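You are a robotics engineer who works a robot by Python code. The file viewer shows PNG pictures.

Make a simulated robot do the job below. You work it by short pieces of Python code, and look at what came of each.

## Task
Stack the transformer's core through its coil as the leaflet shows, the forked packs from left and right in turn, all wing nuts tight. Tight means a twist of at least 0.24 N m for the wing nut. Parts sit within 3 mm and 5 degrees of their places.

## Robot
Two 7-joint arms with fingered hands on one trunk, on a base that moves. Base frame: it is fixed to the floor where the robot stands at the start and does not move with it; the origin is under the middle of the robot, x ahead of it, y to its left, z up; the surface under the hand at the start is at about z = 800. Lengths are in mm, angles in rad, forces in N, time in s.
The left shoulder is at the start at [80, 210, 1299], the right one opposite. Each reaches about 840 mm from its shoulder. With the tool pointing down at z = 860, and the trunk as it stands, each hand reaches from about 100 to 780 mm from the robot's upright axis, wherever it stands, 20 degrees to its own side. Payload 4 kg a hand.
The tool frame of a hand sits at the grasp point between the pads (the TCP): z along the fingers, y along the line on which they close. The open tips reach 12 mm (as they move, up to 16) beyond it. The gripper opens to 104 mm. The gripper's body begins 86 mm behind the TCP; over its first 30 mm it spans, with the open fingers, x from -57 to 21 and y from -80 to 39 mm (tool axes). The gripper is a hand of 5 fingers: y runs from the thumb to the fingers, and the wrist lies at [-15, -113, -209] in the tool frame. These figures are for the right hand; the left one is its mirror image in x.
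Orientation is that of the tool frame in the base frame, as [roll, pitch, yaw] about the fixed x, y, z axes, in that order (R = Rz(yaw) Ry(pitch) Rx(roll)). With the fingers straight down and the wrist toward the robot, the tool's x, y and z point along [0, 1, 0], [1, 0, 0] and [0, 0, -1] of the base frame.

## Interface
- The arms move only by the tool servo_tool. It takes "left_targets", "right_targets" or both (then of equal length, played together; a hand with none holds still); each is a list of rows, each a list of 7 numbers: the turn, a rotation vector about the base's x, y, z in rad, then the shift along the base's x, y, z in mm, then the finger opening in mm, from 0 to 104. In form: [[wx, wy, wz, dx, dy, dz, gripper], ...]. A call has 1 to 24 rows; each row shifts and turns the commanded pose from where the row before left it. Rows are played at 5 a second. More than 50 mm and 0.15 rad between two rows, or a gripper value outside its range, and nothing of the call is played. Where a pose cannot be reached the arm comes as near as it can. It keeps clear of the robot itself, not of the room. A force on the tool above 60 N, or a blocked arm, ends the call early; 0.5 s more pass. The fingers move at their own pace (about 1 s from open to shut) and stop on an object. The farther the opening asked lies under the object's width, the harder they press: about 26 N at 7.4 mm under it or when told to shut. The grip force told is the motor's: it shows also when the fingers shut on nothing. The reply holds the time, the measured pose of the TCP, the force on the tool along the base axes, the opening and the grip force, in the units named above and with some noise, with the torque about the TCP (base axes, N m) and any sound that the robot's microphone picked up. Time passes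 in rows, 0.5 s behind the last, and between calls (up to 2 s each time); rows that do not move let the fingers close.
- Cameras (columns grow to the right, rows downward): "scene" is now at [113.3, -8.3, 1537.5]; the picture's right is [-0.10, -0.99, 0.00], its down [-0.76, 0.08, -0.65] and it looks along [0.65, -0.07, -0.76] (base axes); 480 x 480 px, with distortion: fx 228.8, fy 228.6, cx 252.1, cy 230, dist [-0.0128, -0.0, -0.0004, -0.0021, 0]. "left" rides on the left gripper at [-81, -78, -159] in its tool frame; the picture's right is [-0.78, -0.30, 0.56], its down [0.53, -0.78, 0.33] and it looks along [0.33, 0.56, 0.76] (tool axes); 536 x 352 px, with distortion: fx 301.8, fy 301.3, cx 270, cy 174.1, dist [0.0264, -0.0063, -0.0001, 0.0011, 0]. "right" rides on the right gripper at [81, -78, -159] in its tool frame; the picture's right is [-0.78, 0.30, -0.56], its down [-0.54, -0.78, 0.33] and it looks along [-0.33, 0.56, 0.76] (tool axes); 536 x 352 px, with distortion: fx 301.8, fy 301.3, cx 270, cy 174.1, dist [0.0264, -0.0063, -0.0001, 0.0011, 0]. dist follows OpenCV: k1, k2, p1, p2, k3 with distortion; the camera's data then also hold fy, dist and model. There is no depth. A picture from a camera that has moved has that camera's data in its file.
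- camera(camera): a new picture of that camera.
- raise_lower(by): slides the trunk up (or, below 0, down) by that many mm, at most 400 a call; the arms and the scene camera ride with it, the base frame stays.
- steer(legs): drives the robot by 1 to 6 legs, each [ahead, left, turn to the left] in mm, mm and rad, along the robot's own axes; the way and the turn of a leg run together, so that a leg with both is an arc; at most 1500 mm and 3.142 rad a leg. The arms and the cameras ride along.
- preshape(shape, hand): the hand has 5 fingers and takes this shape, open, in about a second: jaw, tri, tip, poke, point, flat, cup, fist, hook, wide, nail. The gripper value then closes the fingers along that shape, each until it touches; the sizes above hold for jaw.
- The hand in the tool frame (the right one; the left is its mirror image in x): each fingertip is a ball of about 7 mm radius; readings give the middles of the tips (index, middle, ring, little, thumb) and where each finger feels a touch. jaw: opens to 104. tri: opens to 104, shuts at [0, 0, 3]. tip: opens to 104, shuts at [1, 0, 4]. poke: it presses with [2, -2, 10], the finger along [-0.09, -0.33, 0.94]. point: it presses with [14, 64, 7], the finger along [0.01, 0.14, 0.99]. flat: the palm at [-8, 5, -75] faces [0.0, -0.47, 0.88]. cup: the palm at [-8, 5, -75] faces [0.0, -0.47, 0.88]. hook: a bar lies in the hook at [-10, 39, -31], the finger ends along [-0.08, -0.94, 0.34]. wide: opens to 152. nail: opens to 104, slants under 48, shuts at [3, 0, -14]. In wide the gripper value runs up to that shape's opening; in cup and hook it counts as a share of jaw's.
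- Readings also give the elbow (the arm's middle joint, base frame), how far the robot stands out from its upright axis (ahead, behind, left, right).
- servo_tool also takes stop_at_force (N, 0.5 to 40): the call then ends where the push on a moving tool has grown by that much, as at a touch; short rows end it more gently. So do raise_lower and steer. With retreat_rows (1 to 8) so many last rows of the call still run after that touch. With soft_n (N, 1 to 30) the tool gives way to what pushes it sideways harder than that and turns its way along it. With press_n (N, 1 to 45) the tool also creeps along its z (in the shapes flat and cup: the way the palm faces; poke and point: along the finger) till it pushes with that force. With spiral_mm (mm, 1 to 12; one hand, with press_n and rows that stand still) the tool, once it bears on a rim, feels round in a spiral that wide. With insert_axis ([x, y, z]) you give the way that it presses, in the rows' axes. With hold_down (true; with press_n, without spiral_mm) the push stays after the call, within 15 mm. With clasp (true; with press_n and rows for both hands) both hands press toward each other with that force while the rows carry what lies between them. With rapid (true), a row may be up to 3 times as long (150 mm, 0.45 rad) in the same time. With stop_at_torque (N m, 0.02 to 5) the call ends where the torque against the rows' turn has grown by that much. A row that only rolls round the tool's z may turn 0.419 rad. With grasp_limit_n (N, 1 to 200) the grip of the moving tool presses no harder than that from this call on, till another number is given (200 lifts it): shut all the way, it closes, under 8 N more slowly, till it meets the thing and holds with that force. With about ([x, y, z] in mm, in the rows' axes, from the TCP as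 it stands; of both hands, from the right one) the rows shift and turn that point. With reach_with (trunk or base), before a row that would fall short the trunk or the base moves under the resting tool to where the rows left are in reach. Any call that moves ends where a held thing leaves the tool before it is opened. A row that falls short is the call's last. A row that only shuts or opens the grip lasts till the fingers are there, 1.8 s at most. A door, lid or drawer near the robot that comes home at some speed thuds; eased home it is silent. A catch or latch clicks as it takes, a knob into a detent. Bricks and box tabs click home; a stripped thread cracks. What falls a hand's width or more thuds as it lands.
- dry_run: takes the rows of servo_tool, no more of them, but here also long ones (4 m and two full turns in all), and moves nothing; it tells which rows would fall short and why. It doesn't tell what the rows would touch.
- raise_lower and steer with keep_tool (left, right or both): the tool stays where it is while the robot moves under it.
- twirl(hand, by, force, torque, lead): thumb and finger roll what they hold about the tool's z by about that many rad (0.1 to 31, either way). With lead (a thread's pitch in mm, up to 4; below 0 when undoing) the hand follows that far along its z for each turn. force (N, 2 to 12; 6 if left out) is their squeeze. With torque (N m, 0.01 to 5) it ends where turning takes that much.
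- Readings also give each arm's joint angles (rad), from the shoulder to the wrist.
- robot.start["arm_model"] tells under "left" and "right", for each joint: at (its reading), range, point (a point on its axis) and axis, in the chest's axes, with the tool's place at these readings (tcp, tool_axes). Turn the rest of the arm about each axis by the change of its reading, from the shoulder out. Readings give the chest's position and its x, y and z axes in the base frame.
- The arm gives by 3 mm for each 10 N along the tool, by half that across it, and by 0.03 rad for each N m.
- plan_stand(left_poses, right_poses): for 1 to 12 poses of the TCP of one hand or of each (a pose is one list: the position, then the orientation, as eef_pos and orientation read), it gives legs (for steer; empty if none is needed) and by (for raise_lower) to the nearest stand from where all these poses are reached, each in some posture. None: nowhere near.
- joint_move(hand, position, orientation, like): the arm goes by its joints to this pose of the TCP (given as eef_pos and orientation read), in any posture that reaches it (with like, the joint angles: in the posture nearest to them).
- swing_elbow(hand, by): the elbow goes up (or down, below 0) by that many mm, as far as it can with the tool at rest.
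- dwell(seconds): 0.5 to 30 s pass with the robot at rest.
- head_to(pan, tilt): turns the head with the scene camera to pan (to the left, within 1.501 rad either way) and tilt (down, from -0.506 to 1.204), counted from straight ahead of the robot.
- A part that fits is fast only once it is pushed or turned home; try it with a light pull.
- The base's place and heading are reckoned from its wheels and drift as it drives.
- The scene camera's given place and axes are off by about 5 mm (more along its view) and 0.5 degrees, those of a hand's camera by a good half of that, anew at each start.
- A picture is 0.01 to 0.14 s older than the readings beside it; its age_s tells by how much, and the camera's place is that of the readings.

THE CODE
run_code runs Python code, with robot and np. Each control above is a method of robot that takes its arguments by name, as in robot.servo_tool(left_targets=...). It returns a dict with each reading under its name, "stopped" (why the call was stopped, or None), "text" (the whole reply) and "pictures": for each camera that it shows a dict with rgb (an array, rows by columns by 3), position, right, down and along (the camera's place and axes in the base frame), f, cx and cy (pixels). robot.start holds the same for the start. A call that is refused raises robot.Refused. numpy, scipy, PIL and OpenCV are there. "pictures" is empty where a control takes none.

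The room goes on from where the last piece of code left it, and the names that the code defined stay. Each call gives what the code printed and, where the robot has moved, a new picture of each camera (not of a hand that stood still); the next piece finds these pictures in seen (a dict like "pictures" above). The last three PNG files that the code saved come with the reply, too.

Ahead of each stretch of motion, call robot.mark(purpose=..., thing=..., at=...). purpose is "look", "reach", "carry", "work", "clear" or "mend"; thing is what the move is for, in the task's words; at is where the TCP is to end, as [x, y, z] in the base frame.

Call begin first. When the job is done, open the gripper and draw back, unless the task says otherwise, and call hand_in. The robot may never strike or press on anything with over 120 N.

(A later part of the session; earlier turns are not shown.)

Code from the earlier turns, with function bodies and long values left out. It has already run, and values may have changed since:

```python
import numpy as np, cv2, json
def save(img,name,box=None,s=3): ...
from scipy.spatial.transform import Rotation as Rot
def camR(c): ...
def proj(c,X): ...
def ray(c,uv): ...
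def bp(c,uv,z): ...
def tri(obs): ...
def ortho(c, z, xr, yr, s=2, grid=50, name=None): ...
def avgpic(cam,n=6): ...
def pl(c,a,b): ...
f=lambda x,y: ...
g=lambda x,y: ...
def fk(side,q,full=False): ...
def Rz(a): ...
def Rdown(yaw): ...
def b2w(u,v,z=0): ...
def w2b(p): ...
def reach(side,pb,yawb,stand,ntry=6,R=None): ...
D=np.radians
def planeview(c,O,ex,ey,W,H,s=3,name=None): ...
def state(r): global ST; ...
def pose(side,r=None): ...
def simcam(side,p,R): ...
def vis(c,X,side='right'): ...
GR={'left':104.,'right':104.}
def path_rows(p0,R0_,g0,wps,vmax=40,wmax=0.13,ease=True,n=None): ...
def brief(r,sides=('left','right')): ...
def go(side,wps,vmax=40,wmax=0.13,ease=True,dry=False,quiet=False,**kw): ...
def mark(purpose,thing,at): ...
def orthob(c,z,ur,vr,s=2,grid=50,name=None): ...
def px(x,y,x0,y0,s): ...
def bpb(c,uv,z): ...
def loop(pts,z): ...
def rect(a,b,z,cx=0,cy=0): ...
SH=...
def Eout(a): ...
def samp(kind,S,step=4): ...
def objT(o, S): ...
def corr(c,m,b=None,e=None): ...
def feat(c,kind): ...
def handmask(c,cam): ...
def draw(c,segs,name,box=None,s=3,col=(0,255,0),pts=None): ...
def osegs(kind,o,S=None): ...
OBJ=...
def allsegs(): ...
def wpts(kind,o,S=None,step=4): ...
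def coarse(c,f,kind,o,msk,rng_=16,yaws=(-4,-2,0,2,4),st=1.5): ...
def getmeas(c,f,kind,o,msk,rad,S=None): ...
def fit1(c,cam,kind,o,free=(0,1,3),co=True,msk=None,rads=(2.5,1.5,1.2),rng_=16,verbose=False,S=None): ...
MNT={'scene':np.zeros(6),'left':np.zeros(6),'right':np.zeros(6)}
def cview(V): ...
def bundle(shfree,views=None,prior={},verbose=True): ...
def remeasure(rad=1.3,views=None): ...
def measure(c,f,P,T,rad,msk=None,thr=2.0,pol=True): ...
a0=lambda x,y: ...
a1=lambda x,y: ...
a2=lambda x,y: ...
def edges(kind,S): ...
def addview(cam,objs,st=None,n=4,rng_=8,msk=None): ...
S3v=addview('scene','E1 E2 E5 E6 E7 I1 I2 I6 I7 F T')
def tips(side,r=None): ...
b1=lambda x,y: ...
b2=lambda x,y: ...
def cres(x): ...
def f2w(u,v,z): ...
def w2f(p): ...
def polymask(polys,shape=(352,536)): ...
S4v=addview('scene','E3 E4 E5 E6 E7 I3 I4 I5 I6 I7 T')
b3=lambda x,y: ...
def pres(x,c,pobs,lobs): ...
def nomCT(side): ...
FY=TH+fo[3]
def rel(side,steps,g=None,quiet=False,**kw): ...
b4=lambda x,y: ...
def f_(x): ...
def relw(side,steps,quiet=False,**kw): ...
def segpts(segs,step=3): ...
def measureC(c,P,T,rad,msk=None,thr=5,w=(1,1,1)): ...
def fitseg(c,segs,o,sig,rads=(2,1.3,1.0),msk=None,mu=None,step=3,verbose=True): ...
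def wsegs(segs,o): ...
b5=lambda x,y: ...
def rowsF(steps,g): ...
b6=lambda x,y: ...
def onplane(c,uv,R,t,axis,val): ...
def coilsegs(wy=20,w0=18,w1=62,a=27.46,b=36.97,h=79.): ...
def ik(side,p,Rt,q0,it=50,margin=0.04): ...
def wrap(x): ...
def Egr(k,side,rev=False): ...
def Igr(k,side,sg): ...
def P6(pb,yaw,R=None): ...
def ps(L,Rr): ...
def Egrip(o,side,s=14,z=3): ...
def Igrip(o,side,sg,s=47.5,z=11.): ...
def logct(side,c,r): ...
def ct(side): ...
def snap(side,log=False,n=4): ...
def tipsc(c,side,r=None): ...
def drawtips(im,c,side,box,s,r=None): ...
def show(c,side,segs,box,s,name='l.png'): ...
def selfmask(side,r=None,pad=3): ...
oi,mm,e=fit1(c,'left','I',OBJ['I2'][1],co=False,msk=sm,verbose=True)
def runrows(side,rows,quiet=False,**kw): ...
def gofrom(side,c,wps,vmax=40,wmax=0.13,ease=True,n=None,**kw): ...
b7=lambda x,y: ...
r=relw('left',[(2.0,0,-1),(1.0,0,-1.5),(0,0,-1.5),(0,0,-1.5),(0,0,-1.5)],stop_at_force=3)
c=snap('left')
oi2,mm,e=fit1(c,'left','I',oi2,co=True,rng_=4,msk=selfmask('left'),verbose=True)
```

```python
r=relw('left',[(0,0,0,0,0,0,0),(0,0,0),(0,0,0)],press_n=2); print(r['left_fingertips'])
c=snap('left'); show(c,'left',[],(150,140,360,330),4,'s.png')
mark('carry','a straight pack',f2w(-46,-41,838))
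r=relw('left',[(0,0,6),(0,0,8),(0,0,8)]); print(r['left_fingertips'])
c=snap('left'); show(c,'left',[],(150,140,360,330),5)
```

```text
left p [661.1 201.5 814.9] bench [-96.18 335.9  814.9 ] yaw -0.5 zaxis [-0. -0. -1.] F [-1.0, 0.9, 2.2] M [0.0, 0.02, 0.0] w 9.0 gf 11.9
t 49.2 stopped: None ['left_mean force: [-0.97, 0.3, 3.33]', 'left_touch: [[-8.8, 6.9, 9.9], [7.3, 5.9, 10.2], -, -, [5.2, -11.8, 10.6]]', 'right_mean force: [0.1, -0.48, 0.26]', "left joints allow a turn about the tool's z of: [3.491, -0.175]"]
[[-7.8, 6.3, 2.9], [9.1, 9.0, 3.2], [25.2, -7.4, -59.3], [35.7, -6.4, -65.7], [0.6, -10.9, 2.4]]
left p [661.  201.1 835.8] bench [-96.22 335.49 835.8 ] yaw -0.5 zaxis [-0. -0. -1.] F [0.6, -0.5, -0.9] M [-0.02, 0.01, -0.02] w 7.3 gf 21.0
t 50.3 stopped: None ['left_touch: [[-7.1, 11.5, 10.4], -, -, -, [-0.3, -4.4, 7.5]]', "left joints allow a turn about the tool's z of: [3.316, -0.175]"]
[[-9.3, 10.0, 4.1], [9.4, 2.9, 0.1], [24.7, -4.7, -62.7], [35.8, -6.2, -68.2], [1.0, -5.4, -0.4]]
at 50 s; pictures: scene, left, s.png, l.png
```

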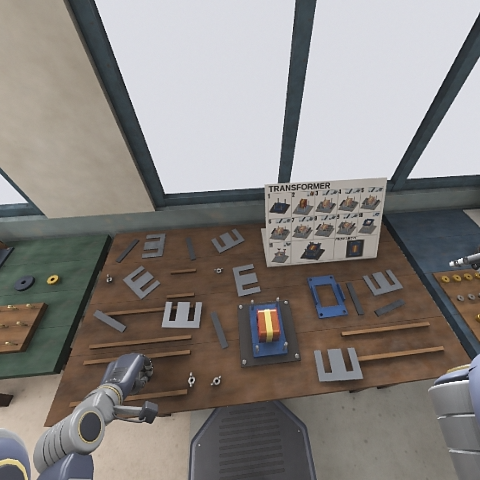

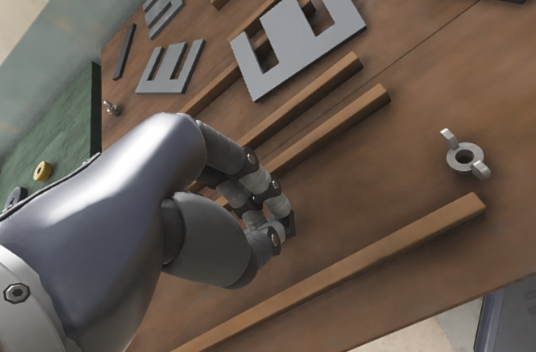

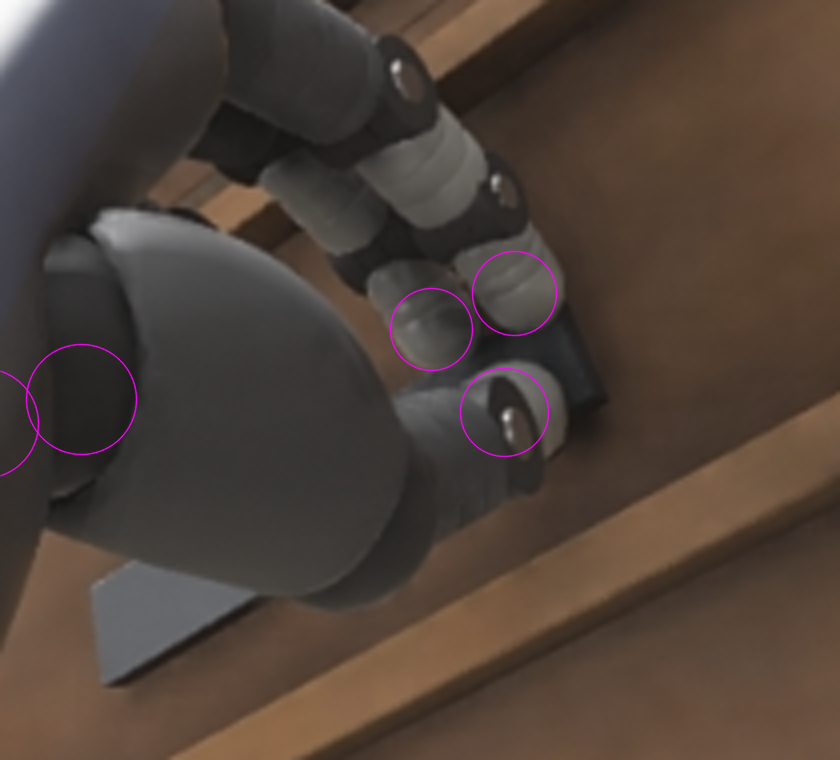

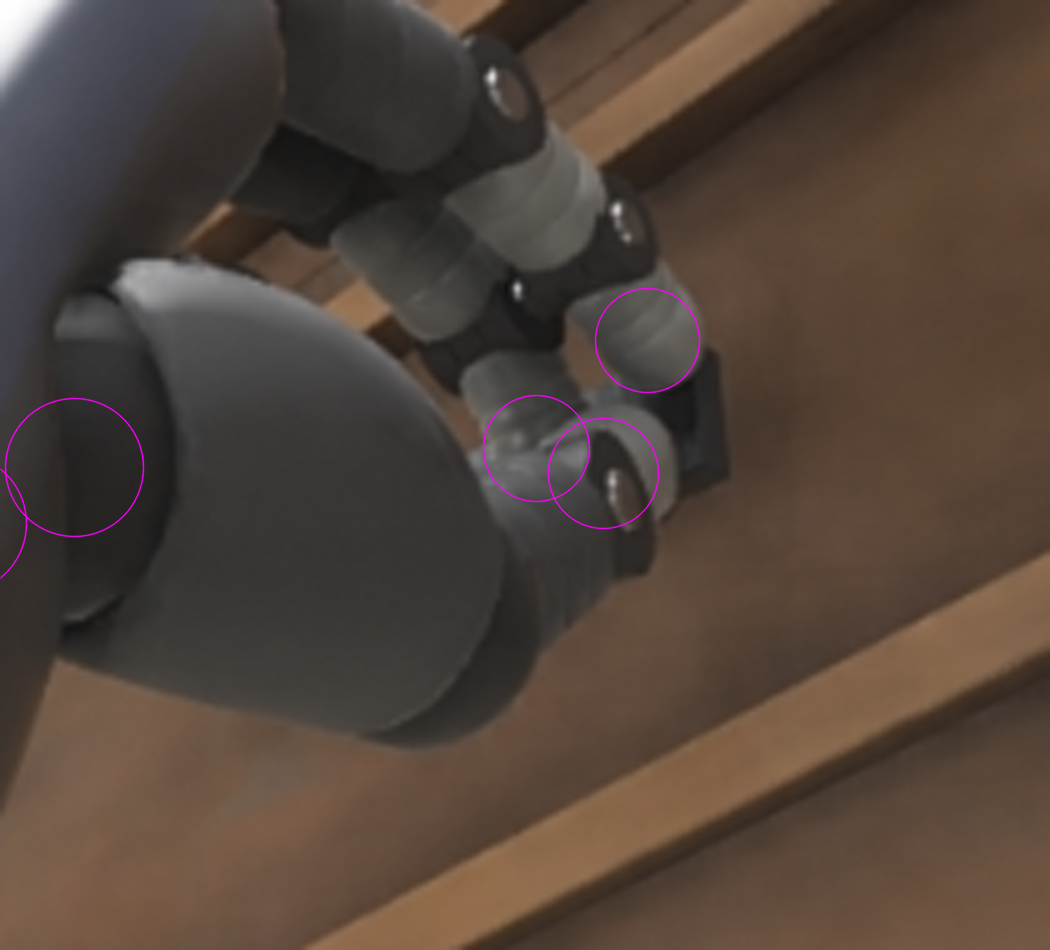

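```python
S=avgpic('scene',6); cs=corr(S,MNT['scene'])
save(S['rgb'],'s.png',(80,340,180,420),12)
save(np.clip((c['rgb']/255.)**0.6*255,0,255).astype(np.uint8),'l.png',(170,150,330,320),8)
```

```text
at 50 s; pictures: s.png, l.png
```

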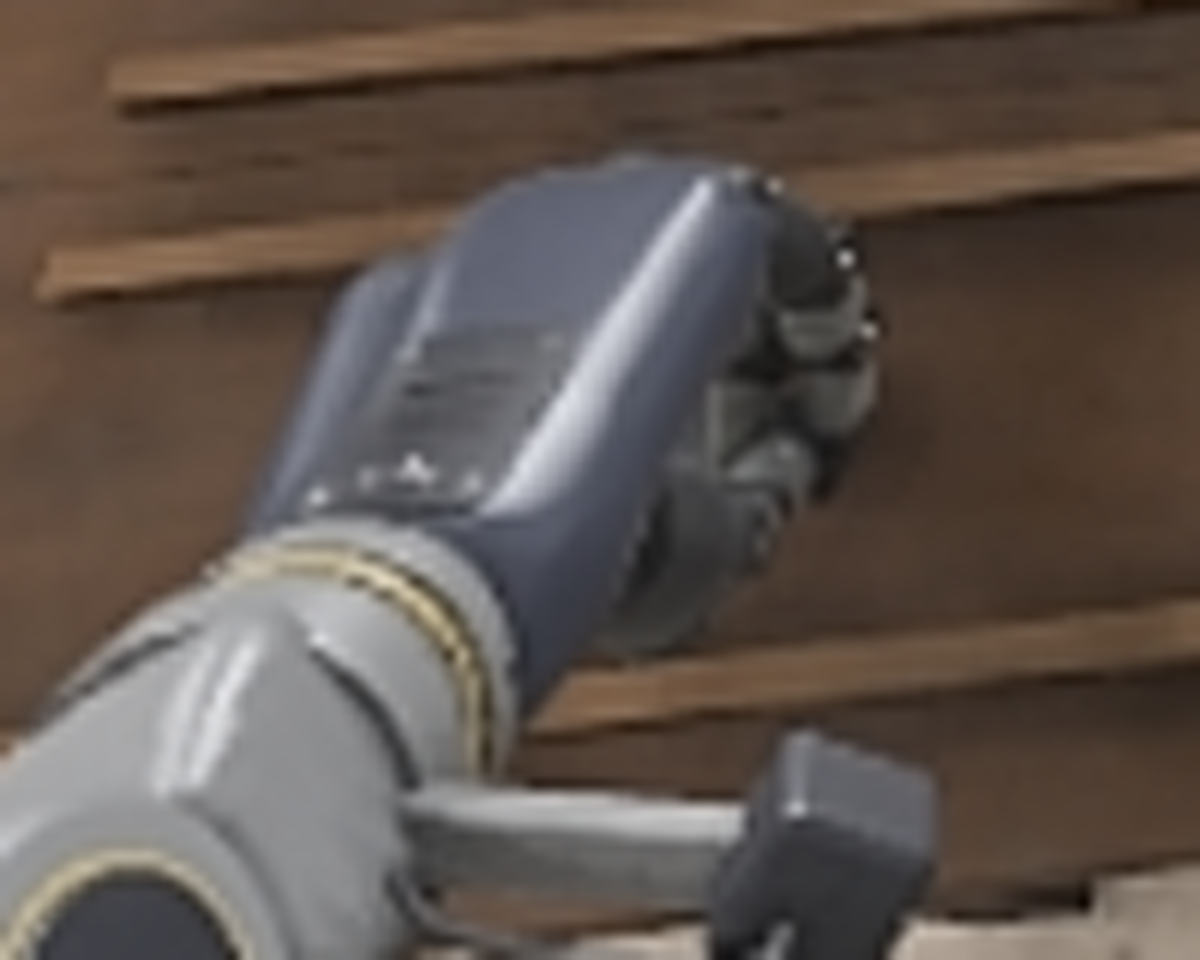

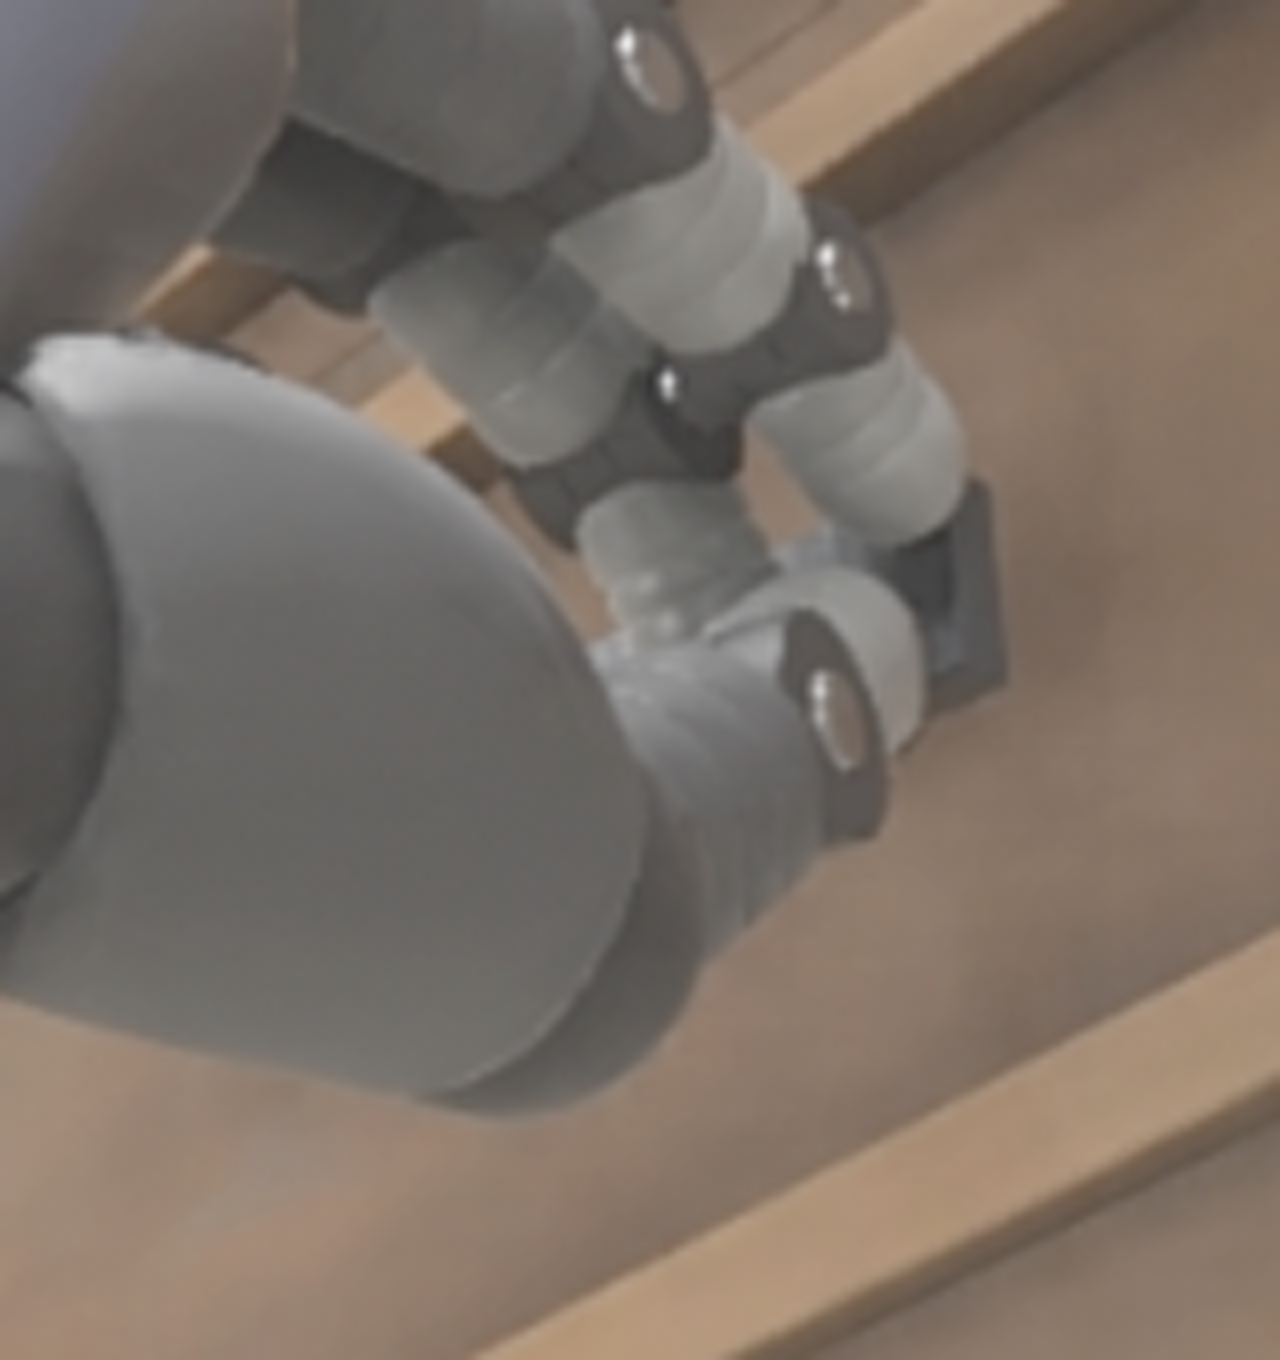

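```python
r=state(robot.dwell(seconds=1.0)); brief(r,('left',))
mark('mend','a straight pack',pose('left')[0]+[0,0,-20])
r=relw('left',[(0,0,-8),(0,0,-6),(0,0,-3),(0,0,-2),(0,0,-2)],stop_at_force=2.5); print(r['left_fingertips'])
r=relw('left',[(0,0,0,0,0,0,24),(0,0,8),(0,0,20)])
r=state(robot.preshape(shape='nail',hand='left')); GR['left']=104.
r=relw('left',[(0,0,0,0,0,0,30)]); print(r['left_fingertips'])
c=snap('left',True); show(c,'left',[],(150,140,360,330),5)
```

```text
left p [661.3 200.8 836. ] bench [-95.87 335.24 836.  ] yaw -0.5 zaxis [-0. -0. -1.] F [0.0, 1.1, -0.2] M [0.0, 0.0, 0.02] w 5.5 gf 25.5
t 51.3 stopped: None ['left_mean force: [-0.23, 0.07, -0.64]', 'left_touch: [[-6.5, 12.9, 11.5], -, -, -, [-0.6, -4.3, 6.6]]', 'right_mean force: [-0.12, -0.03, -0.02]']
left p [661.  202.6 829.6] bench [-96.44 336.97 829.6 ] yaw -0.5 zaxis [-0. -0. -1.] F [0.4, -1.4, 0.7] M [0.0, 0.04, 0.06] w 0.0 gf 18.8
t 52.5 stopped: stopped in row 3 (left hand): the held thing left the tool; the commanded pose is now the measured one ["left joints allow a turn about the tool's z of: [3.316, -0.175]", 'stopped in row 3 (left hand): the held thing left the tool; the commanded pose is now the measured one']
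[[-8.4, 8.0, 4.6], [9.0, 0.6, 3.3], [25.6, -6.9, -56.1], [36.0, -8.3, -61.3], [-2.2, -1.4, 2.5]]
left p [661.2 202.5 857.2] bench [-96.23 336.9  857.2 ] yaw -0.5 zaxis [-0. -0. -1.] F [0.9, 0.3, 0.5] M [0.03, -0.01, 0.02] w 23.8 gf 0.1
t 54.4 stopped: None ["left joints allow a turn about the tool's z of: [3.142, -0.175]"]
left p [661.3 202.3 856.7] bench [-96.1  336.72 856.7 ] yaw -0.5 zaxis [-0. -0. -1.] F [-0.2, 0.0, 0.1] M [-0.02, 0.02, 0.02] w 29.2 gf 0.1
t 57.2 stopped: None ['left_mean force: [-0.15, 0.03, -0.18]', 'right_mean force: [0.1, -0.01, -0.11]', "left joints allow a turn about the tool's z of: [3.142, -0.175]"]
[[-2.0, 21.3, -13.8], [8.3, -4.2, -46.8], [24.6, -6.8, -55.9], [36.0, -8.3, -61.3], [-2.1, -23.1, -14.4]]
at 57 s; pictures: scene, left, l.png
```

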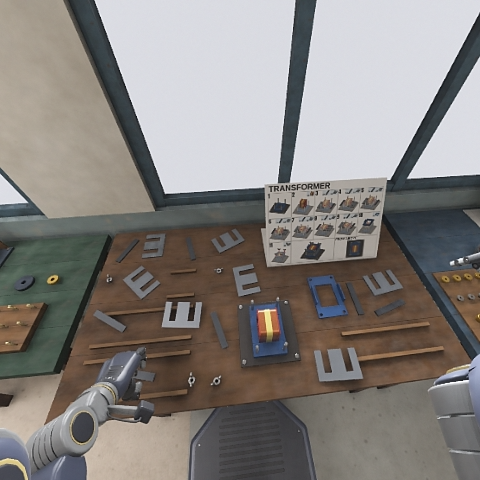

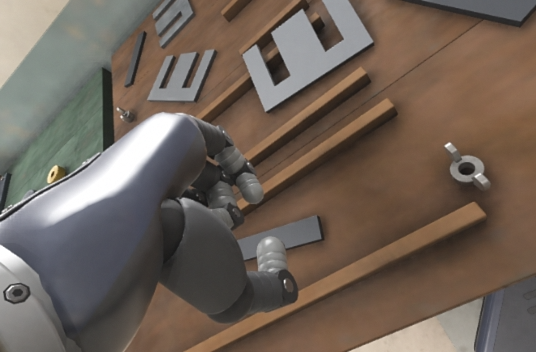

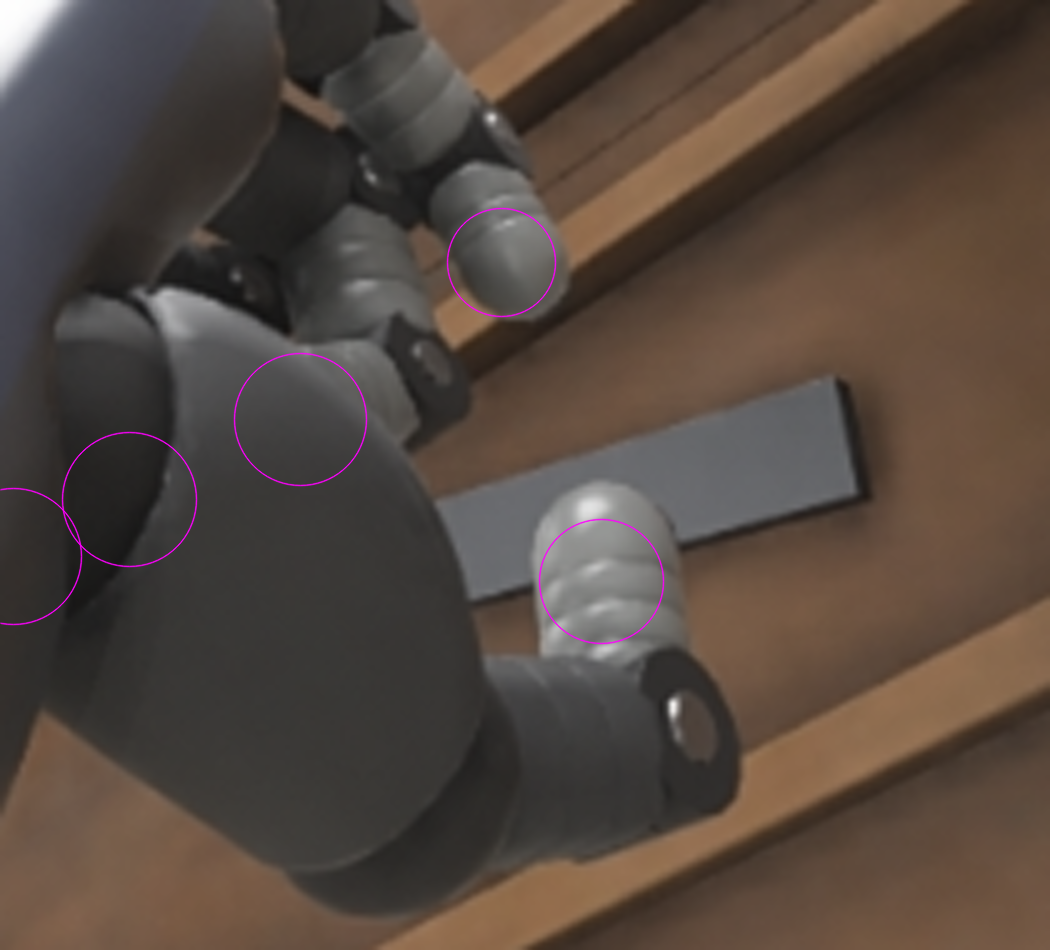

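```python
b8=lambda x,y:px(x,y,150,140,5)
def intool(c,uv,x): return onplane(c,uv,c['hR'],c['hp'],0,x)
for nm,q,x in [('thumb IP screw',(692,725),-12),('thumb tip end',(603,481),-2),('thumb IP back',(738,790),-9),('thumb under',(590,858),-2),('thumb MP',(400,915),-3),('index DIP screw',(505,135),-10),('index tip',(525,320),-2),('mid DIP screw',(430,360),1),('mid DIP edge',(470,405),4),('mid PIP screw',(378,180),0)]:
    print(nm,intool(c,b8(*q),x))
SH['t']=5.; SH['zt']=801.9; SH['fz']=25.3
o=np.array(oi2); 
A=bpb(c,b8(836,375),806.9); B=bpb(c,b8(858,492),806.9); C_=bpb(c,b8(437,500),806.9); print(A,B,C_)
d=(C_-A)[:2]/np.linalg.norm((C_-A)[:2]); o[:2]=(A+B)[:2]/2+57*d; o[3]=np.arctan2(d[1],d[0])
sm=selfmask('left'); sm[230:325,240:305]=1
oi,mm,e=fit1(c,'left','I',o,co=False,msk=sm,verbose=True); OBJ['I2']=('I',oi)
S=avgpic('scene',6); save(S['rgb'],'s.png',(80,330,180,430),10)
```

```text
thumb IP screw [-12.   -44.13 -23.88]
thumb tip end [-2.   -8.87 -6.39]
thumb IP back [ -9.   -48.98 -13.16]
thumb under [ -2.   -52.78 -32.31]
thumb MP [ -3.   -56.89 -61.48]
index DIP screw [-10.    35.77 -16.78]
index tip [ -2.    12.74 -12.55]
mid DIP screw [  1.     3.27 -31.31]
mid DIP edge [  4.     1.55 -21.01]
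mid PIP screw [  0.    28.09 -33.27]
[-82.94 319.26 806.9 ] [-100.77  323.8   806.9 ] [-64.28 396.01 806.9 ]
fit I [-78.71 377.14   0.  ] [76.7  0.   0. ] n 18 med 0.07
at 57 s; pictures: s.png
```

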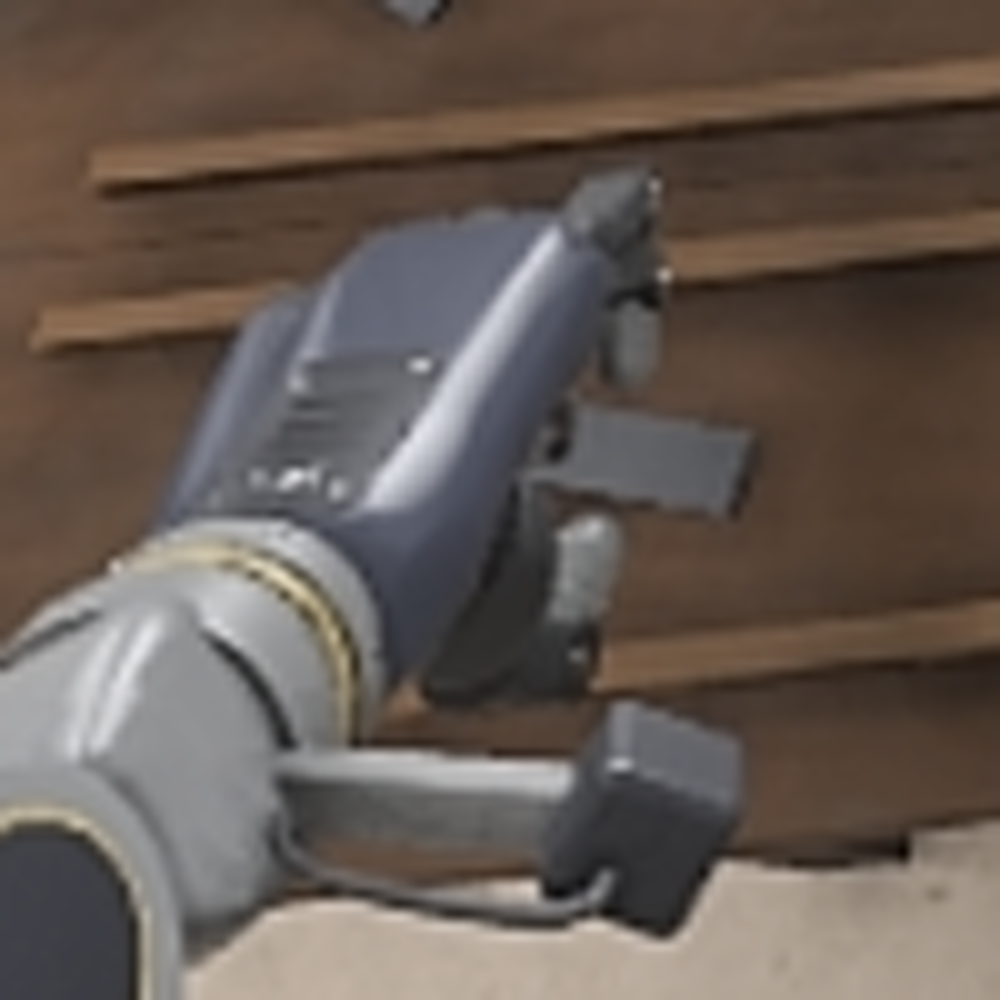

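```python
def Rx(a): return Rot.from_rotvec([a,0,0]).as_matrix()
def Ry(a): return Rot.from_rotvec([0,a,0]).as_matrix()
def pinchpt(side): return np.array([-2.5 if side=='left' else 2.5,0,-6.])   # between the nails' undersides, tool axes
def IgripN(o,side,sg,s=47.5,tilt=0,dy=0):
    R,t=objT(o,SH)
    if sg<0: R=R@Rz(np.pi)
    Rg=R@Rdown(np.pi/2 if side=='left' else -np.pi/2)@Rx(tilt)
    return R@np.array([s,0,0])+t-Rg@(pinchpt(side)-[0,dy,0]),Rg
pg,Rg=IgripN(oi,'left',-1,tilt=D(4),dy=1.0); print(w2b(pg))
mark('reach','a straight pack',pg)
r=gofrom('left',c,[(pg+[0,0,35],Rg,30),(pg+[0,0,16],Rg,30)],vmax=16)
c=snap('left'); sm=selfmask('left'); sm[230:325,240:305]=1
oi2,mm,e=fit1(c,'left','I',oi,co=False,msk=sm,verbose=True); show(c,'left',osegs('I',oi2),(150,140,360,330),5,'s.png')
pg,Rg=IgripN(oi2,'left',-1,tilt=D(4),dy=1.0); print(w2b(c['hp']),w2b(pg))
d=Rz(-FY)@(pg-c['hp'])
r=relw('left',[(d[0],d[1],-3)]+[(0,0,-2)]*9,stop_at_force=2); print(r['left_fingertips'])
c=snap('left'); show(c,'left',osegs('I',oi2),(150,140,360,330),6); print(w2b(c['hp']))
```

```text
[-88.5  333.22 795.84]
left p [667.8 199.  813.5] bench [-89.18 334.43 813.5 ] yaw -13.47 zaxis [-0.07  0.02 -1.  ] F [-0.8, -0.7, -0.2] M [-0.01, 0.01, -0.01] w 30.9 gf 0.1
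t 58.7 stopped: None ["left joints allow a turn about the tool's z of: [2.618, -0.349]"]
fit I [-79.43 378.42   0.  ] [76.57  0.    0.  ] n 15 med 0.1
[-89.47 334.53 813.83] [-89.32 334.52 795.84]
left p [667.2 197.6 802.1] bench [-89.56 332.95 802.1 ] yaw -13.23 zaxis [-0.07  0.03 -1.  ] F [0.9, -0.1, -0.1] M [0.02, -0.04, -0.01] w 29.8 gf 0.1
t 60.7 stopped: stopped in row 7 (left hand): the force on the tool changed by as much as was asked; the commanded pose now lies on the row's line, as far along as the tool got ["left joints allow a turn about the tool's z of: [2.618, -0.349]", "stopped in row 7 (left hand): the force on the tool changed by as much as was asked; the commanded pose now lies on the row's line, as far along as the tool got"]
[[-2.4, 21.9, -13.3], [8.3, -4.2, -46.8], [24.6, -6.8, -55.9], [36.0, -8.3, -61.3], [-2.6, -23.3, -14.8]]
[-87.78 332.33 803.63]
at 61 s; pictures: scene, left, s.png, l.png
```

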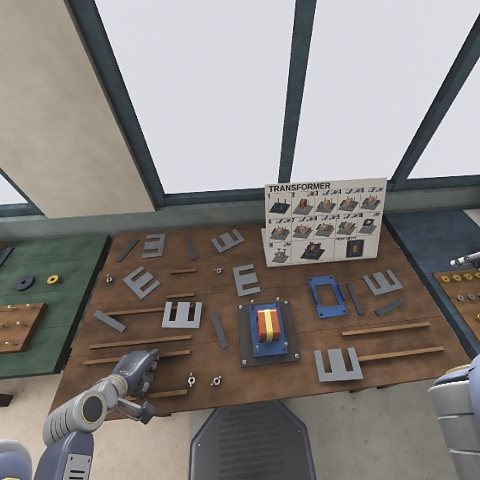

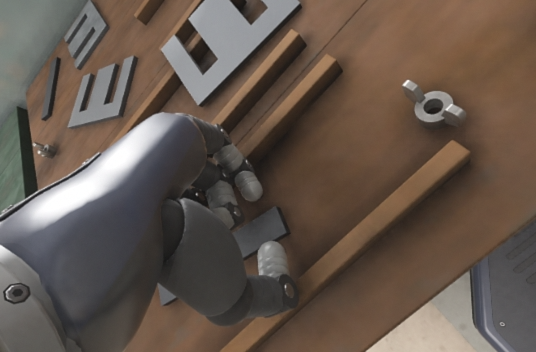

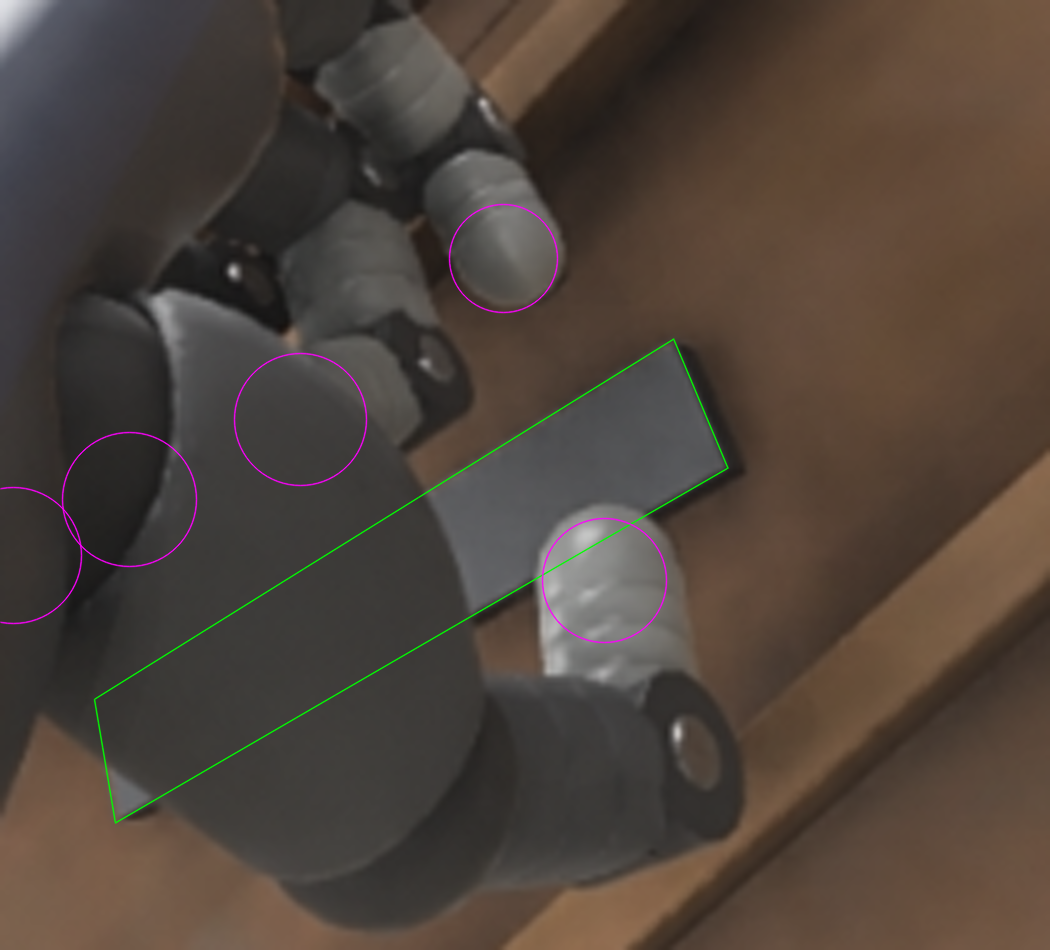

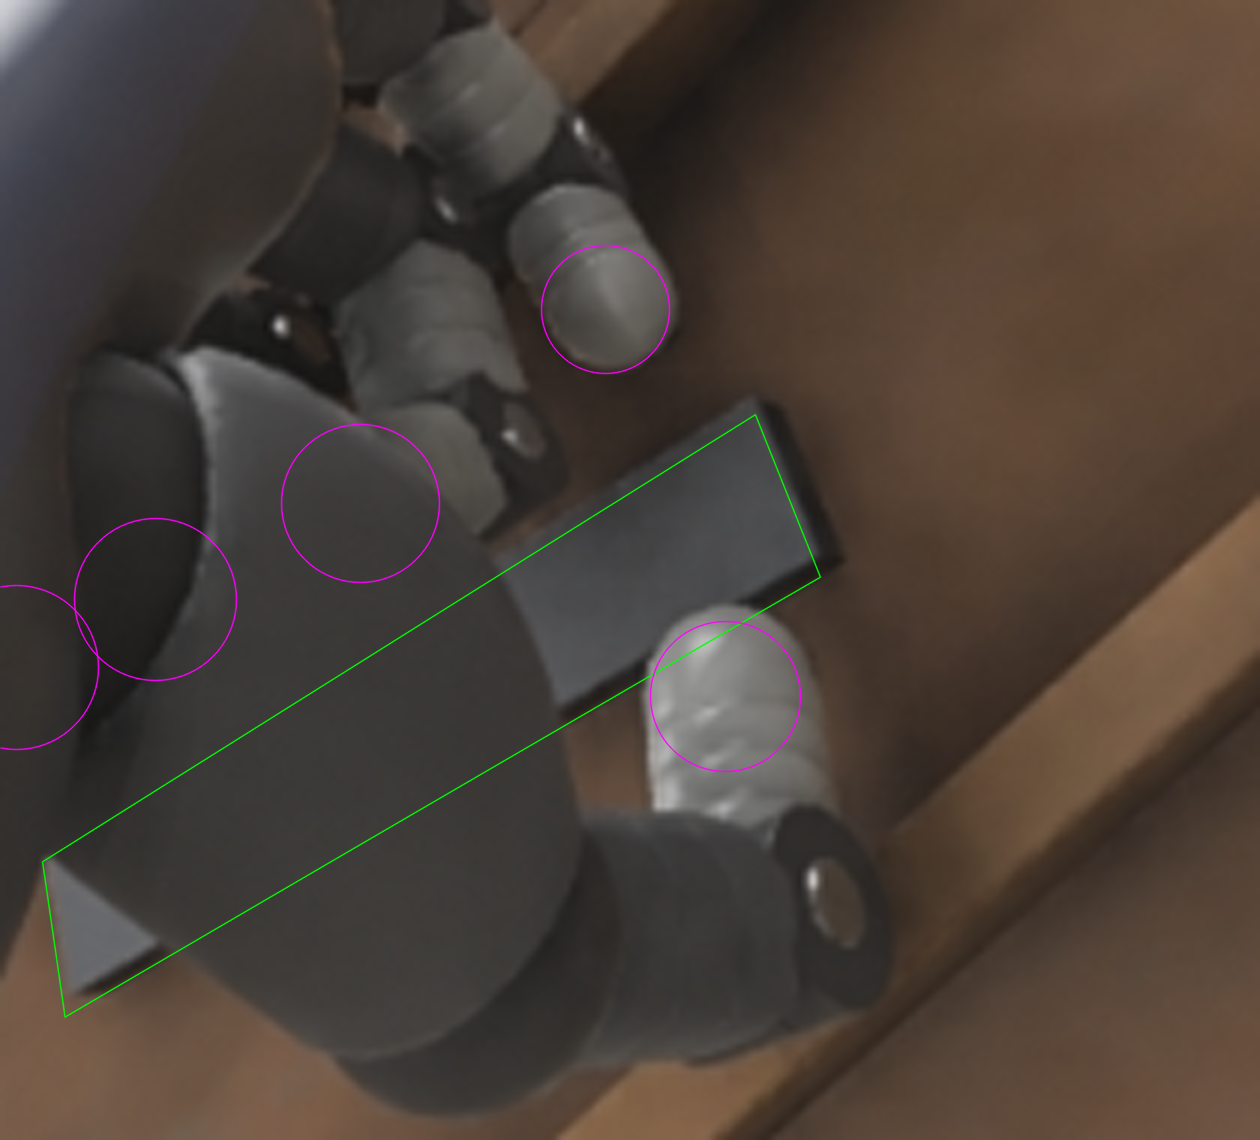

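```python
r=relw('left',[(0,0,0)]*3,press_n=3); print(r['left_fingertips'])
def touches(side,r=None):
    r=r or ST; p,R=pose(side,r)
    for i,t in enumerate(r.get(side+'_touch') or []):
        if t is not None: print('  touch',i,t,'bench',w2b(R@np.array(t)+p))
touches('left')
```

```text
left p [666.6 199.6 801.2] bench [-90.45 334.84 801.2 ] yaw -13.35 zaxis [-0.07  0.02 -1.  ] F [-1.6, -0.1, 1.0] M [-0.02, -0.06, -0.02] w 30.0 gf 0.1
t 61.6 stopped: None ['left_mean force: [-1.05, 0.06, 1.59]', 'left_touch: [[0.9, 44.3, -17.8], -, -, -, -]', 'right_mean force: [-0.04, -0.14, 0.21]', "left joints allow a turn about the tool's z of: [2.618, -0.349]"]
[[-2.2, 22.5, -13.4], [8.3, -4.2, -46.8], [24.6, -6.8, -55.9], [36.0, -8.3, -61.3], [-2.6, -23.3, -14.8]]
  touch 0 [0.9, 44.3, -17.8] bench [-46.03 325.28 815.87]
at 62 s; pictures: scene
```

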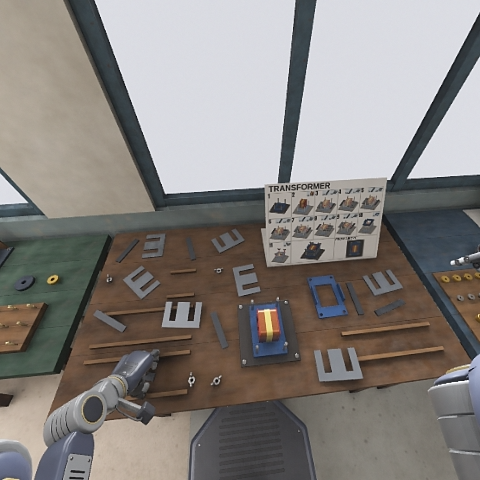

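```python
def Iintool(c,o): 
    R,t=objT(o,SH); return [c['hR'].T@(R@np.array(X)+t-c['hp']) for X in [(-57,9.5,0),(-57,-9.5,0),(57,9.5,0),(57,-9.5,0)]]
r=relw('left',[(-0.7,0,0,0,0,0,23),(0,0,0),(0,0,0),(0,0,0),(0,0,0)],press_n=3); print(r['left_fingertips']); touches('left')
c=snap('left'); sm=selfmask('left'); sm[230:325,240:305]=1
oi2,mm,e=fit1(c,'left','I',oi,co=True,rng_=4,msk=sm,verbose=True); print(Iintool(c,oi2)); show(c,'left',osegs('I',oi2),(150,140,360,330),6)
```

```text
left p [667.  198.3 801.2] bench [-89.86 333.62 801.2 ] yaw -13.29 zaxis [-0.07  0.03 -1.  ] F [1.0, -1.4, 0.0] M [-0.03, 0.03, 0.01] w 23.9 gf 0.1
t 62.7 stopped: stopped in row 2 (left hand): the held thing left the tool; the commanded pose is now the measured one ["left joints allow a turn about the tool's z of: [2.618, -0.349]", 'stopped in row 2 (left hand): the held thing left the tool; the commanded pose is now the measured one']
[[-3.1, 18.5, -14.0], [9.6, -3.9, -48.6], [25.0, -7.1, -56.4], [36.0, -8.3, -61.3], [-2.5, -19.2, -14.8]]
fit I [-77.86 377.83   0.  ] [76.65  0.    0.  ] n 13 med 0.07
[array([-10.77,  -9.3 ,   2.04]), array([-10.81,   9.65,   0.64]), array([103.23,  -9.13,   1.67]), array([103.19,   9.82,   0.26])]
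at 63 s; pictures: scene, left, l.png
```

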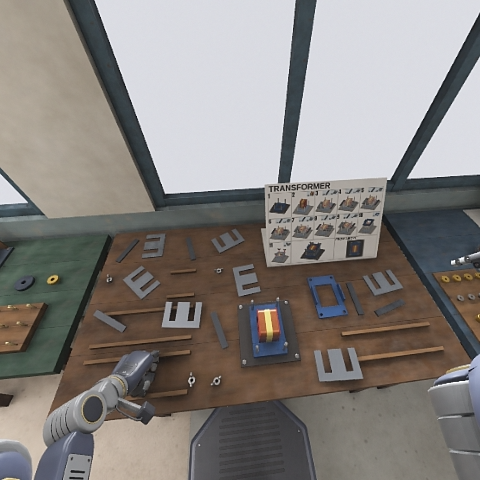

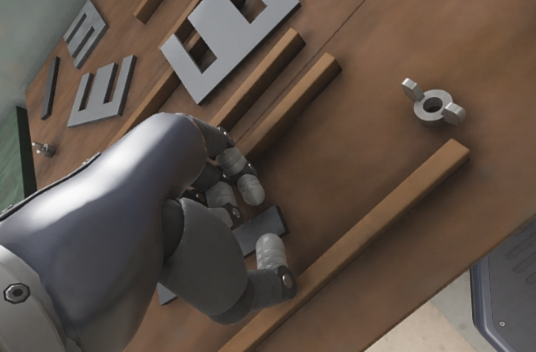

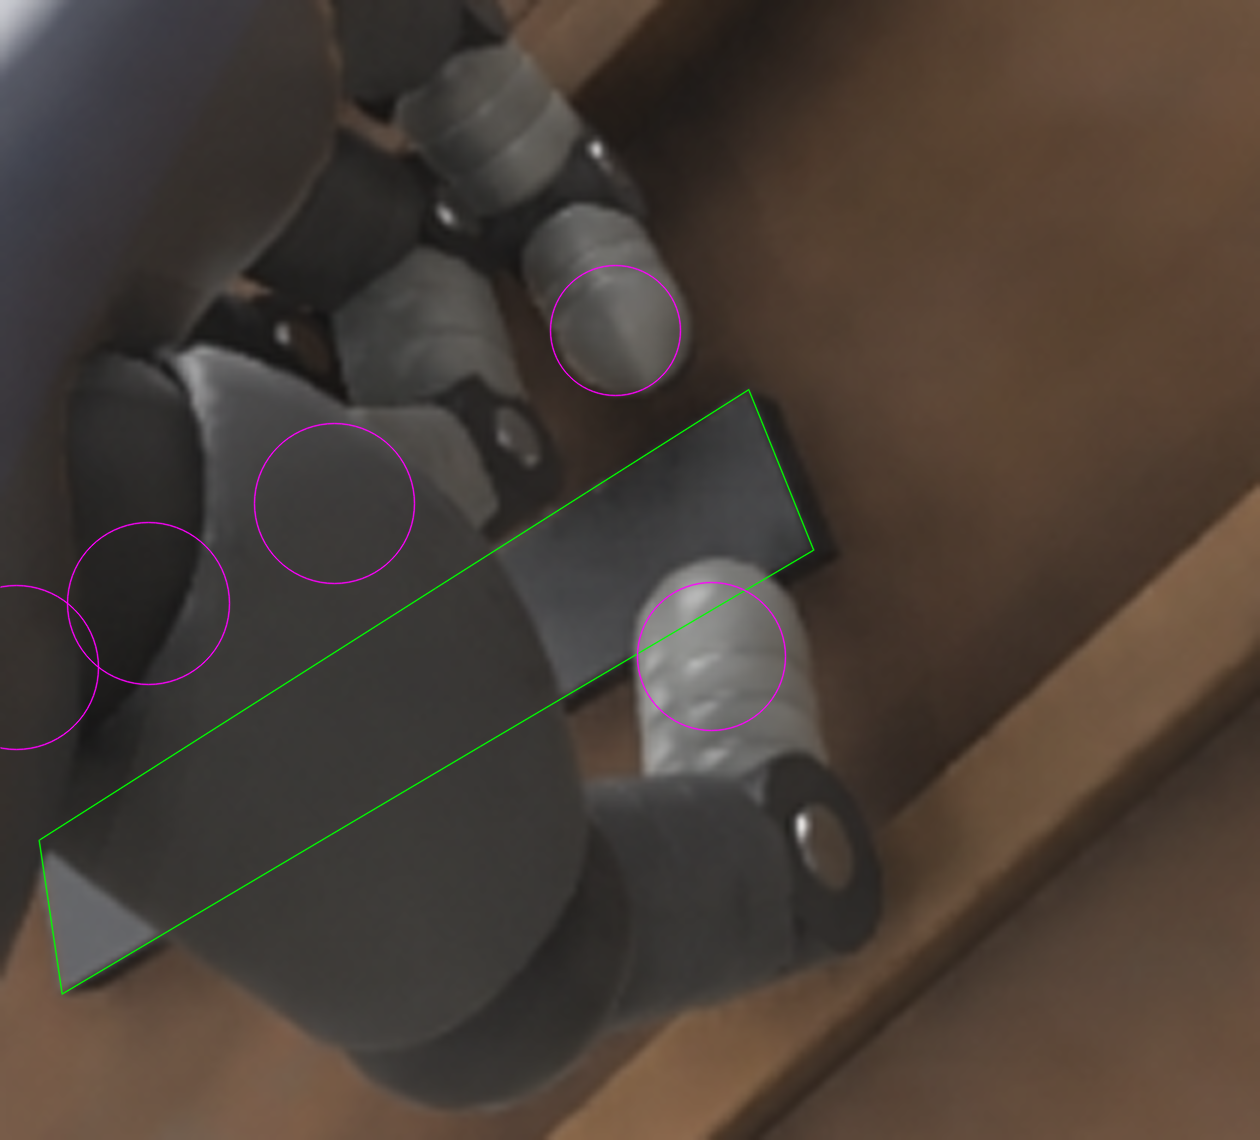

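```python
r=relw('left',[(0,0,0)]*6,press_n=3); print(r['left_fingertips']); touches('left')
```

```text
left p [667.4 197.1 799. ] bench [-89.29 332.49 799.  ] yaw -13.29 zaxis [-0.07  0.03 -1.  ] F [0.7, -1.1, 3.1] M [0.04, 0.1, 0.03] w 23.4 gf 0.0
t 64.0 stopped: None ['left_mean force: [-0.01, -0.23, 1.83]', 'left_touch: [-, -, -, -, [-0.8, -39.9, -11.6]]', 'right_mean force: [0.0, 0.08, -0.07]', "left joints allow a turn about the tool's z of: [2.793, -0.349]"]
[[-2.5, 18.6, -14.1], [8.9, -4.2, -47.1], [25.1, -6.9, -55.0], [36.0, -8.3, -61.3], [-1.9, -19.0, -15.0]]
  touch 4 [-0.8, -39.9, -11.6] bench [-127.33  340.69  813.58]
at 64 s; pictures: scene
```

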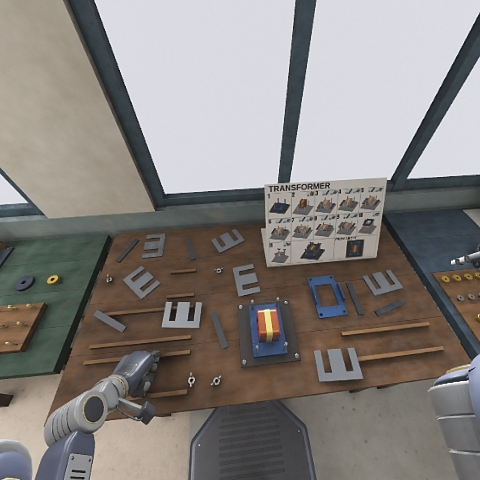

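```python
r=relw('left',[(0.7,0,0,0,0,0,0),(0.7,0,0),(0,0,0),(0,0,0),(0,0,0),(0,0,0)],press_n=3,grasp_limit_n=6); print(r['left_fingertips']); touches('left')
c=snap('left'); show(c,'left',[],(150,140,360,330),6)
```

```text
left p [667.7 198.3 799.3] bench [-89.17 333.72 799.3 ] yaw -13.3 zaxis [-0.07  0.02 -1.  ] F [-0.4, 0.2, 1.0] M [0.0, -0.02, 0.03] w 0.0 gf 5.5
t 67.1 stopped: stopped in row 6 (left hand): the held thing left the tool; the commanded pose is now the measured one ['left_mean force: [-0.48, 0.26, 2.16]', 'right_mean force: [0.17, 0.14, -0.39]', "left joints allow a turn about the tool's z of: [2.618, -0.349]", 'stopped in row 6 (left hand): the held thing left the tool; the commanded pose is now the measured one']
[[-3.8, 6.5, -13.3], [8.9, -4.2, -47.1], [25.2, -7.4, -56.3], [36.0, -8.3, -61.3], [-2.0, -5.4, -15.3]]
at 67 s; pictures: scene, left, l.png
```

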